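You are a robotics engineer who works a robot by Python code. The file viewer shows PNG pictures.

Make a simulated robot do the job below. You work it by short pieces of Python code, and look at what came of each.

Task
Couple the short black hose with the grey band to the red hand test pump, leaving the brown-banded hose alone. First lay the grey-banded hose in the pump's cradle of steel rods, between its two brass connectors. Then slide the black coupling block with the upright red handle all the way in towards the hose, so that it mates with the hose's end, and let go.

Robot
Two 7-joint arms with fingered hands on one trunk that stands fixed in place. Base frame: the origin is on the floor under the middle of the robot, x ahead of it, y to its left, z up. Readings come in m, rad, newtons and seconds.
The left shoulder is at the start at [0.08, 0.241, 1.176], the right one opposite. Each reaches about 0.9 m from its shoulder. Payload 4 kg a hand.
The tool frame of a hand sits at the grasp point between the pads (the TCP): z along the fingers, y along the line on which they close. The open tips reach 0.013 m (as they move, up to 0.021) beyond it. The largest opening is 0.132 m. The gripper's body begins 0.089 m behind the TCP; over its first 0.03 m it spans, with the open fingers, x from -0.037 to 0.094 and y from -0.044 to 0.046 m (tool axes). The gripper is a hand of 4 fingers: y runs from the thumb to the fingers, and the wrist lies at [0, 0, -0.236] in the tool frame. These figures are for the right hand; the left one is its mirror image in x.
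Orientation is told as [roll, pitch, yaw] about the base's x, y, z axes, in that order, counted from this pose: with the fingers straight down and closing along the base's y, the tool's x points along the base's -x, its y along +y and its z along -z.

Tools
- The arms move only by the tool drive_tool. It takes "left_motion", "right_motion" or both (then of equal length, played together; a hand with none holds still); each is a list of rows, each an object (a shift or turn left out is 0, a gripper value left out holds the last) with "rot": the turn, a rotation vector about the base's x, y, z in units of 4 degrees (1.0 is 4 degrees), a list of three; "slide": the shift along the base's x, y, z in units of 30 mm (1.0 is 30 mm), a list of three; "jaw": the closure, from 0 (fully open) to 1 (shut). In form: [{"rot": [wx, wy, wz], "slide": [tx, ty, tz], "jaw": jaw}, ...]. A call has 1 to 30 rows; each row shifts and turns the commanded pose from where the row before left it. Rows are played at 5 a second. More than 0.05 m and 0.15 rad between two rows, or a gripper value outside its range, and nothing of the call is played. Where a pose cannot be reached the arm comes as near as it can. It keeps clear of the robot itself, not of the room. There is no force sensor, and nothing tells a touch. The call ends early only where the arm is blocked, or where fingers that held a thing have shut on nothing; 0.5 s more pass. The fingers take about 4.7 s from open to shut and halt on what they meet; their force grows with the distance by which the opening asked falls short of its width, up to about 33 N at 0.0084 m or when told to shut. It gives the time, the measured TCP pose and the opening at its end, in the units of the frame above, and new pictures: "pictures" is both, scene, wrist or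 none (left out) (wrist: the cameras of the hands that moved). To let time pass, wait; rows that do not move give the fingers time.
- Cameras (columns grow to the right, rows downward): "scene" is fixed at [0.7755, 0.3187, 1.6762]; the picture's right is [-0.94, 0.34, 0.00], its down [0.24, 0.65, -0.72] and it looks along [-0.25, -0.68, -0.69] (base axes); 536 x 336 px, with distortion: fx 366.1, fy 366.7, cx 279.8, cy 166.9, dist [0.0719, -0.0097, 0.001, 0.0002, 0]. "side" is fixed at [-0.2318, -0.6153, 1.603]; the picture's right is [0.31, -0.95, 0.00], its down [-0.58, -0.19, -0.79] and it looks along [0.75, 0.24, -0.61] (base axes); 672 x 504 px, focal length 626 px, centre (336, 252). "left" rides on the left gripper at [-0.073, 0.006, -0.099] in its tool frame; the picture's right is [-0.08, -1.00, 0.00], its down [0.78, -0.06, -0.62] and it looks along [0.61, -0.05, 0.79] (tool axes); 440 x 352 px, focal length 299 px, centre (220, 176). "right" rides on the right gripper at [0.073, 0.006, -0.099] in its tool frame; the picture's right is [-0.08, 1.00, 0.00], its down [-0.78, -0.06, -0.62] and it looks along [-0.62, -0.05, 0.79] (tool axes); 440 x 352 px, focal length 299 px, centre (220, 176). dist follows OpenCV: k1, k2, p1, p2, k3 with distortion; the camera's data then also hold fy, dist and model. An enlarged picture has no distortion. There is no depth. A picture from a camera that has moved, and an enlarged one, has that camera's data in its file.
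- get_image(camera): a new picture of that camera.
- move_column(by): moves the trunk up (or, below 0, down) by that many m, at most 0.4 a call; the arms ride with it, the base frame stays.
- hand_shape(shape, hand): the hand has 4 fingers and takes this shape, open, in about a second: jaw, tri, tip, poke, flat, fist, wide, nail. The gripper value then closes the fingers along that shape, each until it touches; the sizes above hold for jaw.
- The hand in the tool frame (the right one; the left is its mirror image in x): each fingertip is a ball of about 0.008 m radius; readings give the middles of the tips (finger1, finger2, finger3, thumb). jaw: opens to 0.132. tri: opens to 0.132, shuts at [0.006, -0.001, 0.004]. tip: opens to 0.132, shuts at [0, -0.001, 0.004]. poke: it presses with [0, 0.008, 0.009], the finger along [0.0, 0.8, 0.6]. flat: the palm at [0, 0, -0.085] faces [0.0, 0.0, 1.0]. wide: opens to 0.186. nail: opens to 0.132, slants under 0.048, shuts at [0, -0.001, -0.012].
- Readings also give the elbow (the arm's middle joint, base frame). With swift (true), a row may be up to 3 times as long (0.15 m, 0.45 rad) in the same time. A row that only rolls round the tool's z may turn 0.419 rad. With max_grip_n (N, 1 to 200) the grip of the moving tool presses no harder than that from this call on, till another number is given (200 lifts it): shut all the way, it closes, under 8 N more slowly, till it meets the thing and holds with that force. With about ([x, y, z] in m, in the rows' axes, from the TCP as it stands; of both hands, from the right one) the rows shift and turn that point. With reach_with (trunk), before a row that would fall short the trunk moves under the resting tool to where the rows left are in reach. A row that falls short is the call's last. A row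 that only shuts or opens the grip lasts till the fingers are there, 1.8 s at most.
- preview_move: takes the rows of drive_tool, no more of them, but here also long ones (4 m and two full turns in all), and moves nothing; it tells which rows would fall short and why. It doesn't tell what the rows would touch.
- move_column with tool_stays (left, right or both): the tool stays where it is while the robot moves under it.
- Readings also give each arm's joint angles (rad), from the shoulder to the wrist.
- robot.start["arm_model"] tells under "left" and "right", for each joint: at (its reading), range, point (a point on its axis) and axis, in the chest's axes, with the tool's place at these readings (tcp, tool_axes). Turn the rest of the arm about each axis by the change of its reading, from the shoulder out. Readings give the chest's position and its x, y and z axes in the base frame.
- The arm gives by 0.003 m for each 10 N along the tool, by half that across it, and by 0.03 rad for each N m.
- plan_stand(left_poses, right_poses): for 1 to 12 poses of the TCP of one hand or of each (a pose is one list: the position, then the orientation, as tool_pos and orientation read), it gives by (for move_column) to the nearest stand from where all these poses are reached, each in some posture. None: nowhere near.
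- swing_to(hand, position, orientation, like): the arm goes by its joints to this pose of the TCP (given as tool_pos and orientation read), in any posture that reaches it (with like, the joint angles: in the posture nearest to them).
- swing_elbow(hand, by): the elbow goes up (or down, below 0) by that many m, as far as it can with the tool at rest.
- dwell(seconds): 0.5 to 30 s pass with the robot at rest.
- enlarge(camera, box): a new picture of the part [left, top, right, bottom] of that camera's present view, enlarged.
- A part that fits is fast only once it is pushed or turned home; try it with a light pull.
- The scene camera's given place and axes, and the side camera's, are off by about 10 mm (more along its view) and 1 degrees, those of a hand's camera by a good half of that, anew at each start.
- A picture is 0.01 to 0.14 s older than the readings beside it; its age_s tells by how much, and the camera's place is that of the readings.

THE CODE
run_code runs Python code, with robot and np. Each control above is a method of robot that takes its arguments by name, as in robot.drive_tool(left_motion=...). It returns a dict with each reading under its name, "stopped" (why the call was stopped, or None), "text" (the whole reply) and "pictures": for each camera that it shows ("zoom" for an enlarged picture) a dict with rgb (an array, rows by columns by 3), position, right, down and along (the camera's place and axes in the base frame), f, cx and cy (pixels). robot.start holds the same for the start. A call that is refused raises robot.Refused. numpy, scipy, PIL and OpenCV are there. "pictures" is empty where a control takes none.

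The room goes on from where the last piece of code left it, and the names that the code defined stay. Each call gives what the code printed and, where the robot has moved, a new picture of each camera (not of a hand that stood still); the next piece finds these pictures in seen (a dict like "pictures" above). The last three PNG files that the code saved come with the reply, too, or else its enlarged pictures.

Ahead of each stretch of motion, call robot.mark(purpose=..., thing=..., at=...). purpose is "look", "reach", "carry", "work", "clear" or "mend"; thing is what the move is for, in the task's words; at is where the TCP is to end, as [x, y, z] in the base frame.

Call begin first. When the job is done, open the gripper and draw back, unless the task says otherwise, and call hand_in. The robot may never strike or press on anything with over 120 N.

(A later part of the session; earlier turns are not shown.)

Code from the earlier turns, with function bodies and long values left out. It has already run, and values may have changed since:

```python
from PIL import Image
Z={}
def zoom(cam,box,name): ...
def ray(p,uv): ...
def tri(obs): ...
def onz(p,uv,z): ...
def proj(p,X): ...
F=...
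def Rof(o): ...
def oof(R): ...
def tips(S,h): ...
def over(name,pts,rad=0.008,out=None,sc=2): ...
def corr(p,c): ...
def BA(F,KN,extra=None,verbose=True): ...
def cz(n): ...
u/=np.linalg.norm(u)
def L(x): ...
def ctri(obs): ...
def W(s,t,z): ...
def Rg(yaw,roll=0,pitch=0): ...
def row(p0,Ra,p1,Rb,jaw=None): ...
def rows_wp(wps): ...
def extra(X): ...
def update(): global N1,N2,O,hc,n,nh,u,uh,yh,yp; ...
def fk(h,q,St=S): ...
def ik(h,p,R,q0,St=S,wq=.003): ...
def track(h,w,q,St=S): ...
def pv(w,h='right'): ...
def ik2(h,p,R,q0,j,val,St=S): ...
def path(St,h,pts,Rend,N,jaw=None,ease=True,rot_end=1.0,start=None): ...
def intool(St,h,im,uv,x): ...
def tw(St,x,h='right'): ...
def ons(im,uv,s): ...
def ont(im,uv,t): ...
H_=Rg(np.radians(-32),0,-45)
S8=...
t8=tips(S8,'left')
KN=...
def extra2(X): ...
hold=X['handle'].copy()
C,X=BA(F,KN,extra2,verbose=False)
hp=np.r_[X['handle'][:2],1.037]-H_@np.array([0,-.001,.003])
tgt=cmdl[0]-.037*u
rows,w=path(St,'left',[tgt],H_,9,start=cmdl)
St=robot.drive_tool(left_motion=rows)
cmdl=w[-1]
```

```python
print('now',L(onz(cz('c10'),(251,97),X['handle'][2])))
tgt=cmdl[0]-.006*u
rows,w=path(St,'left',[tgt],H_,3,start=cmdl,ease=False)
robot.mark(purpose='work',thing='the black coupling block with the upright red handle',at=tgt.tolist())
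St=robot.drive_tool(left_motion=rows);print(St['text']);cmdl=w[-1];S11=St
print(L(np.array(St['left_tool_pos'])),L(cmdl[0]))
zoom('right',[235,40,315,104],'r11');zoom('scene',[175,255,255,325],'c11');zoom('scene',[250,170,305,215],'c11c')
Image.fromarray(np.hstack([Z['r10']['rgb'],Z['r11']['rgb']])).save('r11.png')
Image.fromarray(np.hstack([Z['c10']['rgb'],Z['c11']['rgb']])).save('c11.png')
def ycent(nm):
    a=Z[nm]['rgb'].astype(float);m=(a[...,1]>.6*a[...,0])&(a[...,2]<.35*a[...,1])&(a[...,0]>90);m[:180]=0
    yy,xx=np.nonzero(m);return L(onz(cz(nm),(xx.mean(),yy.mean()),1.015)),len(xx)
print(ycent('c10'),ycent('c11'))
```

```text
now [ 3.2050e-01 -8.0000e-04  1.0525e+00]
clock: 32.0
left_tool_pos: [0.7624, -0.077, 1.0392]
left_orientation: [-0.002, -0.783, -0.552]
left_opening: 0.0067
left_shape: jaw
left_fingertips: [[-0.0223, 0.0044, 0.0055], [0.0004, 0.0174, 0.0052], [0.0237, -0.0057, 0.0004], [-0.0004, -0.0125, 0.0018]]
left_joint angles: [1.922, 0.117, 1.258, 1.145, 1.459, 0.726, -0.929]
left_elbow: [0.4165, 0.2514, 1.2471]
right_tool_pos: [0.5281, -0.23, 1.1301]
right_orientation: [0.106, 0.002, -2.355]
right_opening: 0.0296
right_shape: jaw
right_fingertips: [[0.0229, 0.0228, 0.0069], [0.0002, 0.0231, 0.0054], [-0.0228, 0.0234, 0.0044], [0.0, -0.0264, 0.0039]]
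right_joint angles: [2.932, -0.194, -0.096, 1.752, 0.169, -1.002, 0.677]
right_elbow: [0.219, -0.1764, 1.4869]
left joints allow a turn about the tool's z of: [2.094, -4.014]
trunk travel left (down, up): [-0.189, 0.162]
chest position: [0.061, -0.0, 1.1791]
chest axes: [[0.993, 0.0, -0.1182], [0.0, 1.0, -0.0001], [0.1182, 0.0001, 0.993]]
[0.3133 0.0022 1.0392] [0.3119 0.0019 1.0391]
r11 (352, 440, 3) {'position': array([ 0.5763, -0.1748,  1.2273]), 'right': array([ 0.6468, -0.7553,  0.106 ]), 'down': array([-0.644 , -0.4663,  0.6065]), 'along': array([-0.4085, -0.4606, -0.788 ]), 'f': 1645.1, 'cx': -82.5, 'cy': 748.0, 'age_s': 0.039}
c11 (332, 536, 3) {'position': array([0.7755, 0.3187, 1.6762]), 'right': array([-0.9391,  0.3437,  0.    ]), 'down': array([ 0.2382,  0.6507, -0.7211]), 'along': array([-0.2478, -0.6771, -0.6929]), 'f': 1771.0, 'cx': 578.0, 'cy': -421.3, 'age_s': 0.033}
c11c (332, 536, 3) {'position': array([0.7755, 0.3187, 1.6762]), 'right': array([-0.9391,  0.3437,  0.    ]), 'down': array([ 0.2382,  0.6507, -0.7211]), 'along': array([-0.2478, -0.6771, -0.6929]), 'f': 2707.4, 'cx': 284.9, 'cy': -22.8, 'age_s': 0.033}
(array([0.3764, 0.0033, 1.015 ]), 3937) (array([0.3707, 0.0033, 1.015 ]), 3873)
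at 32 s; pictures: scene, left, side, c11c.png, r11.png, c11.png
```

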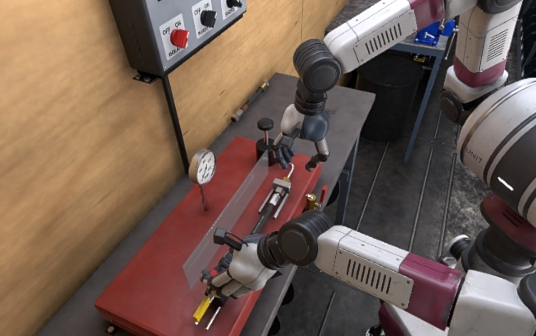

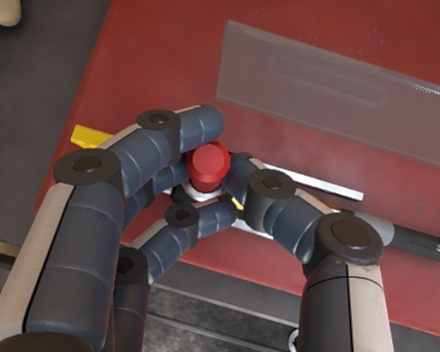

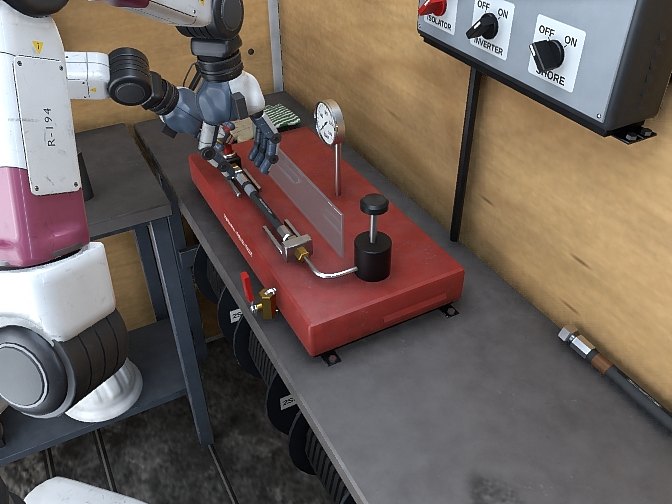

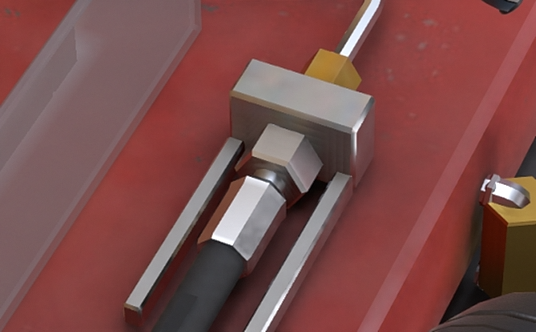

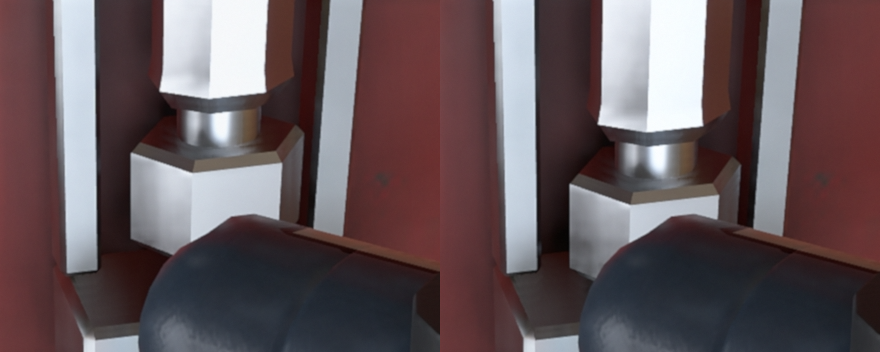

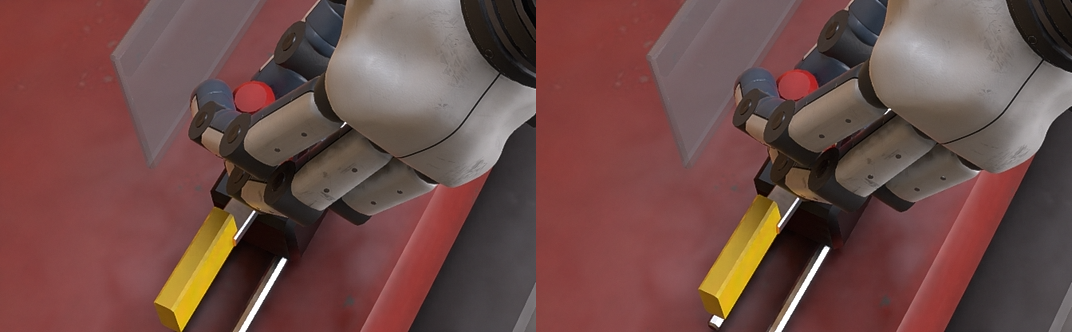

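```python
tgt=cmdl[0]-.005*u
rows,w=path(St,'left',[tgt],H_,3,start=cmdl,ease=False)
robot.mark(purpose='work',thing='the black coupling block with the upright red handle',at=tgt.tolist())
St=robot.drive_tool(left_motion=rows);print(St['text']);cmdl=w[-1];S12=St
print(L(np.array(St['left_tool_pos'])),L(cmdl[0]))
zoom('right',[235,40,315,104],'r12');zoom('scene',[175,255,255,325],'c12');zoom('scene',[250,170,305,215],'c12c')
Image.fromarray(np.hstack([Z['r11']['rgb'],Z['r12']['rgb']])).save('r12.png')
Image.fromarray(np.hstack([Z['c11']['rgb'],Z['c12']['rgb']])).save('c12.png')
print(ycent('c11'),ycent('c12'))
```

```text
clock: 32.9
left_tool_pos: [0.7612, -0.0773, 1.039]
left_orientation: [0.002, -0.783, -0.552]
left_opening: 0.006
left_shape: jaw
left_fingertips: [[-0.0227, 0.0057, 0.0046], [0.0001, 0.0181, 0.0068], [0.0237, -0.0057, 0.0004], [0.0001, -0.0118, 0.0024]]
left_joint angles: [1.927, 0.117, 1.255, 1.154, 1.45, 0.728, -0.911]
left_elbow: [0.4181, 0.2525, 1.249]
right_tool_pos: [0.5295, -0.2307, 1.1293]
right_orientation: [0.106, 0.0, -2.355]
right_opening: 0.0296
right_shape: jaw
right_fingertips: [[0.0229, 0.0228, 0.0069], [0.0002, 0.0231, 0.0054], [-0.0228, 0.0234, 0.0044], [0.0, -0.0264, 0.0039]]
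right_joint angles: [2.932, -0.194, -0.098, 1.752, 0.168, -1.002, 0.677]
right_elbow: [0.2189, -0.1766, 1.4849]
left joints allow a turn about the tool's z of: [2.094, -4.014]
trunk travel left (down, up): [-0.189, 0.162]
chest position: [0.0609, 0.0002, 1.1778]
chest axes: [[0.9929, -0.0001, -0.1188], [0.0, 1.0, -0.0004], [0.1188, 0.0004, 0.9929]]
[0.3122 0.0028 1.039 ] [0.3069 0.0019 1.0391]
r12 (352, 440, 3) {'position': array([ 0.5779, -0.1754,  1.2274]), 'right': array([ 0.6458, -0.7561,  0.1061]), 'down': array([-0.6451, -0.4661,  0.6054]), 'along': array([-0.4082, -0.4595, -0.7888]), 'f': 1645.1, 'cx': -82.5, 'cy': 748.0, 'age_s': 0.027}
c12 (332, 536, 3) {'position': array([0.7755, 0.3187, 1.6762]), 'right': array([-0.9391,  0.3437,  0.    ]), 'down': array([ 0.2382,  0.6507, -0.7211]), 'along': array([-0.2478, -0.6771, -0.6929]), 'f': 1771.0, 'cx': 578.0, 'cy': -421.3, 'age_s': 0.02}
c12c (332, 536, 3) {'position': array([0.7755, 0.3187, 1.6762]), 'right': array([-0.9391,  0.3437,  0.    ]), 'down': array([ 0.2382,  0.6507, -0.7211]), 'along': array([-0.2478, -0.6771, -0.6929]), 'f': 2707.4, 'cx': 284.9, 'cy': -22.8, 'age_s': 0.02}
(array([0.3707, 0.0033, 1.015 ]), 3873) (array([0.3707, 0.0033, 1.015 ]), 3894)
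at 33 s; pictures: scene, side, c12c.png, r12.png, c12.png
```

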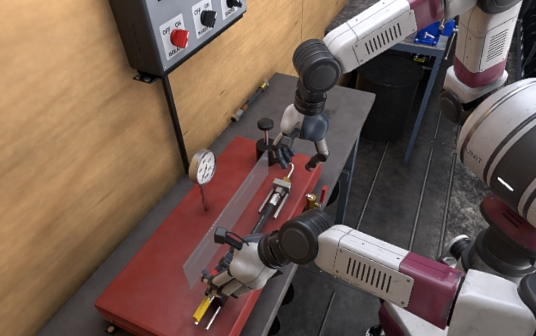

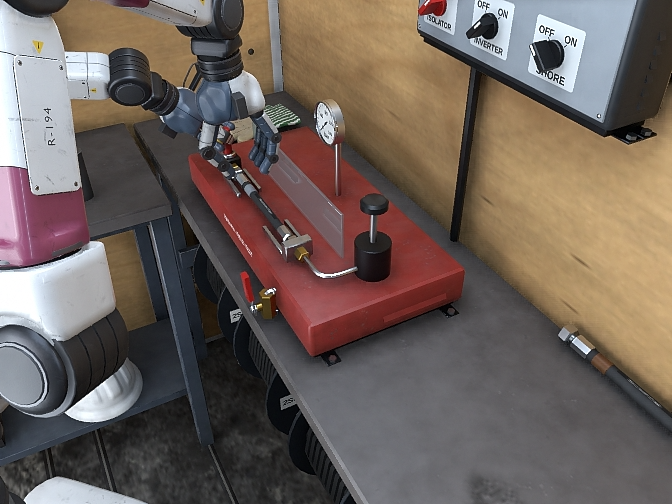

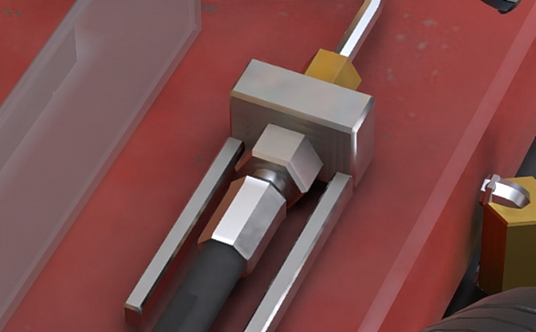

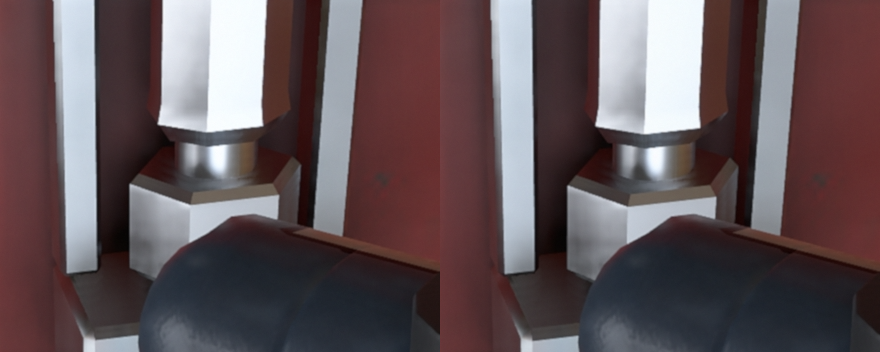

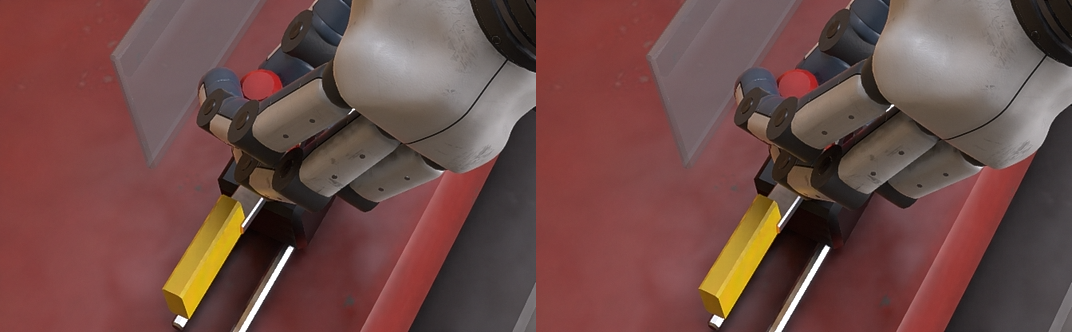

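```python
tgt=cmdl[0]-.13*H_[:,2]+[0,0,.01]
rows,w=path(St,'left',[tgt],H_,8,start=cmdl,jaw=0.0)
print(pv(w,'left'))
robot.mark(purpose='clear',thing='the black coupling block with the upright red handle',at=tgt.tolist())
St=robot.drive_tool(left_motion=[{'jaw':.58}]+rows);print(St['text']);cmdl=w[-1];S13=St
pp=robot.get_image(camera='left')['pictures']['left'];Z['l13f']=pp
cu,cv=proj(cz('l13f'),W(.29,0,.98));print(cu,cv)
zoom('left',[int(cu-70),max(0,int(cv-56)),int(cu+70),max(0,int(cv-56))+112],'l13');zoom('scene',[175,255,255,325],'c13');zoom('side',[200,125,340,275],'s13')
print(ycent('c12'),ycent('c13'))
```

```text
every row is in reach
clock: 36.3
left_tool_pos: [0.6799, -0.0331, 1.1417]
left_orientation: [0.002, -0.788, -0.557]
left_opening: 0.1314
left_shape: jaw
left_fingertips: [[-0.0227, 0.0745, 0.0046], [0.001, 0.0737, 0.0054], [0.0232, 0.0738, 0.0047], [0.0007, -0.0761, 0.0034]]
left_joint angles: [2.171, 0.349, 1.297, 1.569, 1.485, 0.864, -0.768]
left_elbow: [0.3793, 0.3301, 1.3212]
right_tool_pos: [0.5276, -0.2311, 1.1295]
right_orientation: [0.106, 0.002, -2.355]
right_opening: 0.0296
right_shape: jaw
right_fingertips: [[0.0229, 0.0228, 0.0069], [0.0002, 0.0231, 0.0054], [-0.0228, 0.0234, 0.0044], [0.0, -0.0264, 0.0039]]
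right_joint angles: [2.932, -0.194, -0.098, 1.752, 0.168, -1.002, 0.677]
right_elbow: [0.2144, -0.1781, 1.485]
left joints allow a turn about the tool's z of: [2.094, -3.84]
trunk travel left (down, up): [-0.189, 0.162]
chest position: [0.0603, -0.0004, 1.1778]
chest axes: [[0.9931, 0.0, -0.1177], [0.0, 1.0, 0.0001], [0.1177, -0.0001, 0.9931]]
227.99512881481684 106.29793561644475
l13 (352, 440, 3) {'position': array([ 0.6675, -0.0186,  1.2626]), 'right': array([-0.479 , -0.8762,  0.0534]), 'down': array([-0.8741,  0.4705, -0.1213]), 'along': array([ 0.0811, -0.1047, -0.9912]), 'f': 940.1, 'cx': 198.0, 'cy': 396.0, 'age_s': 0.035}
c13 (332, 536, 3) {'position': array([0.7755, 0.3187, 1.6762]), 'right': array([-0.9391,  0.3437,  0.    ]), 'down': array([ 0.2382,  0.6507, -0.7211]), 'along': array([-0.2478, -0.6771, -0.6929]), 'f': 1771.0, 'cx': 578.0, 'cy': -421.3, 'age_s': 0.019}
s13 (504, 672, 3) {'position': array([-0.2318, -0.6153,  1.603 ]), 'right': array([ 0.3066, -0.9518,  0.    ]), 'down': array([-0.5813, -0.1872, -0.7918]), 'along': array([ 0.7537,  0.2428, -0.6107]), 'f': 2104.7, 'cx': 557.8, 'cy': 426.7, 'age_s': 0.034}
(array([0.3707, 0.0033, 1.015 ]), 3894) (array([0.3701, 0.003 , 1.015 ]), 4164)
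at 36 s; pictures: scene, left, side, l13.png, c13.png, s13.png
```

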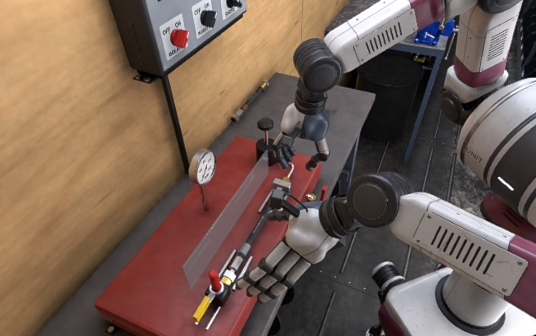

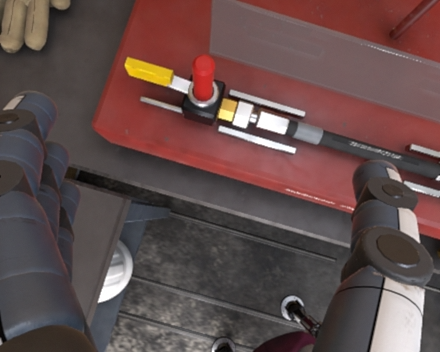

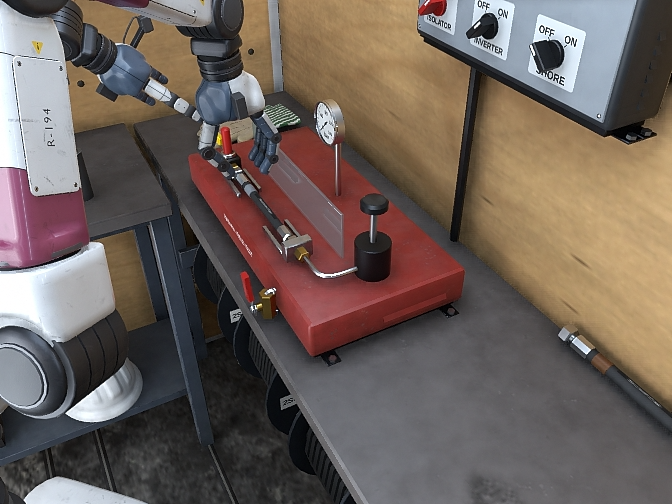

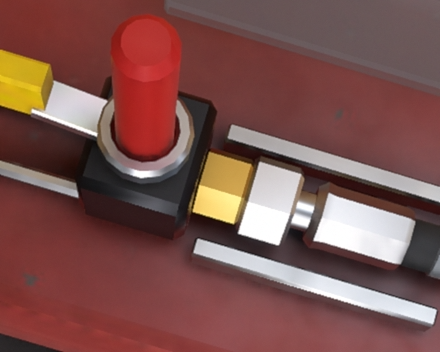

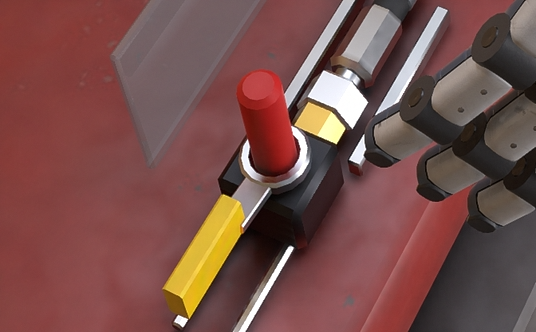

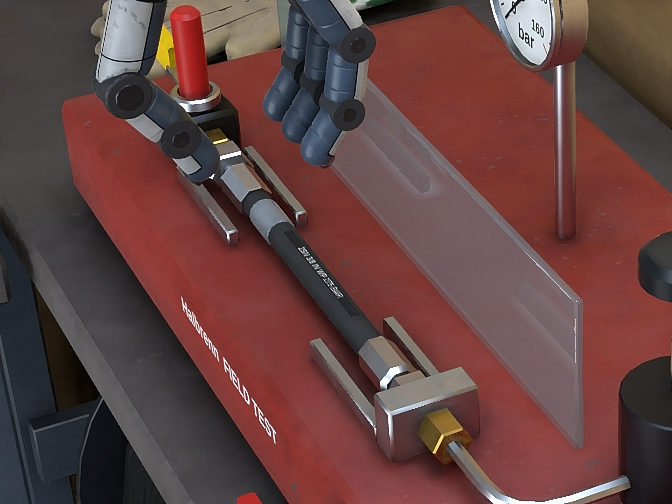

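Request:
hand_in()

```text
Handed in.
```

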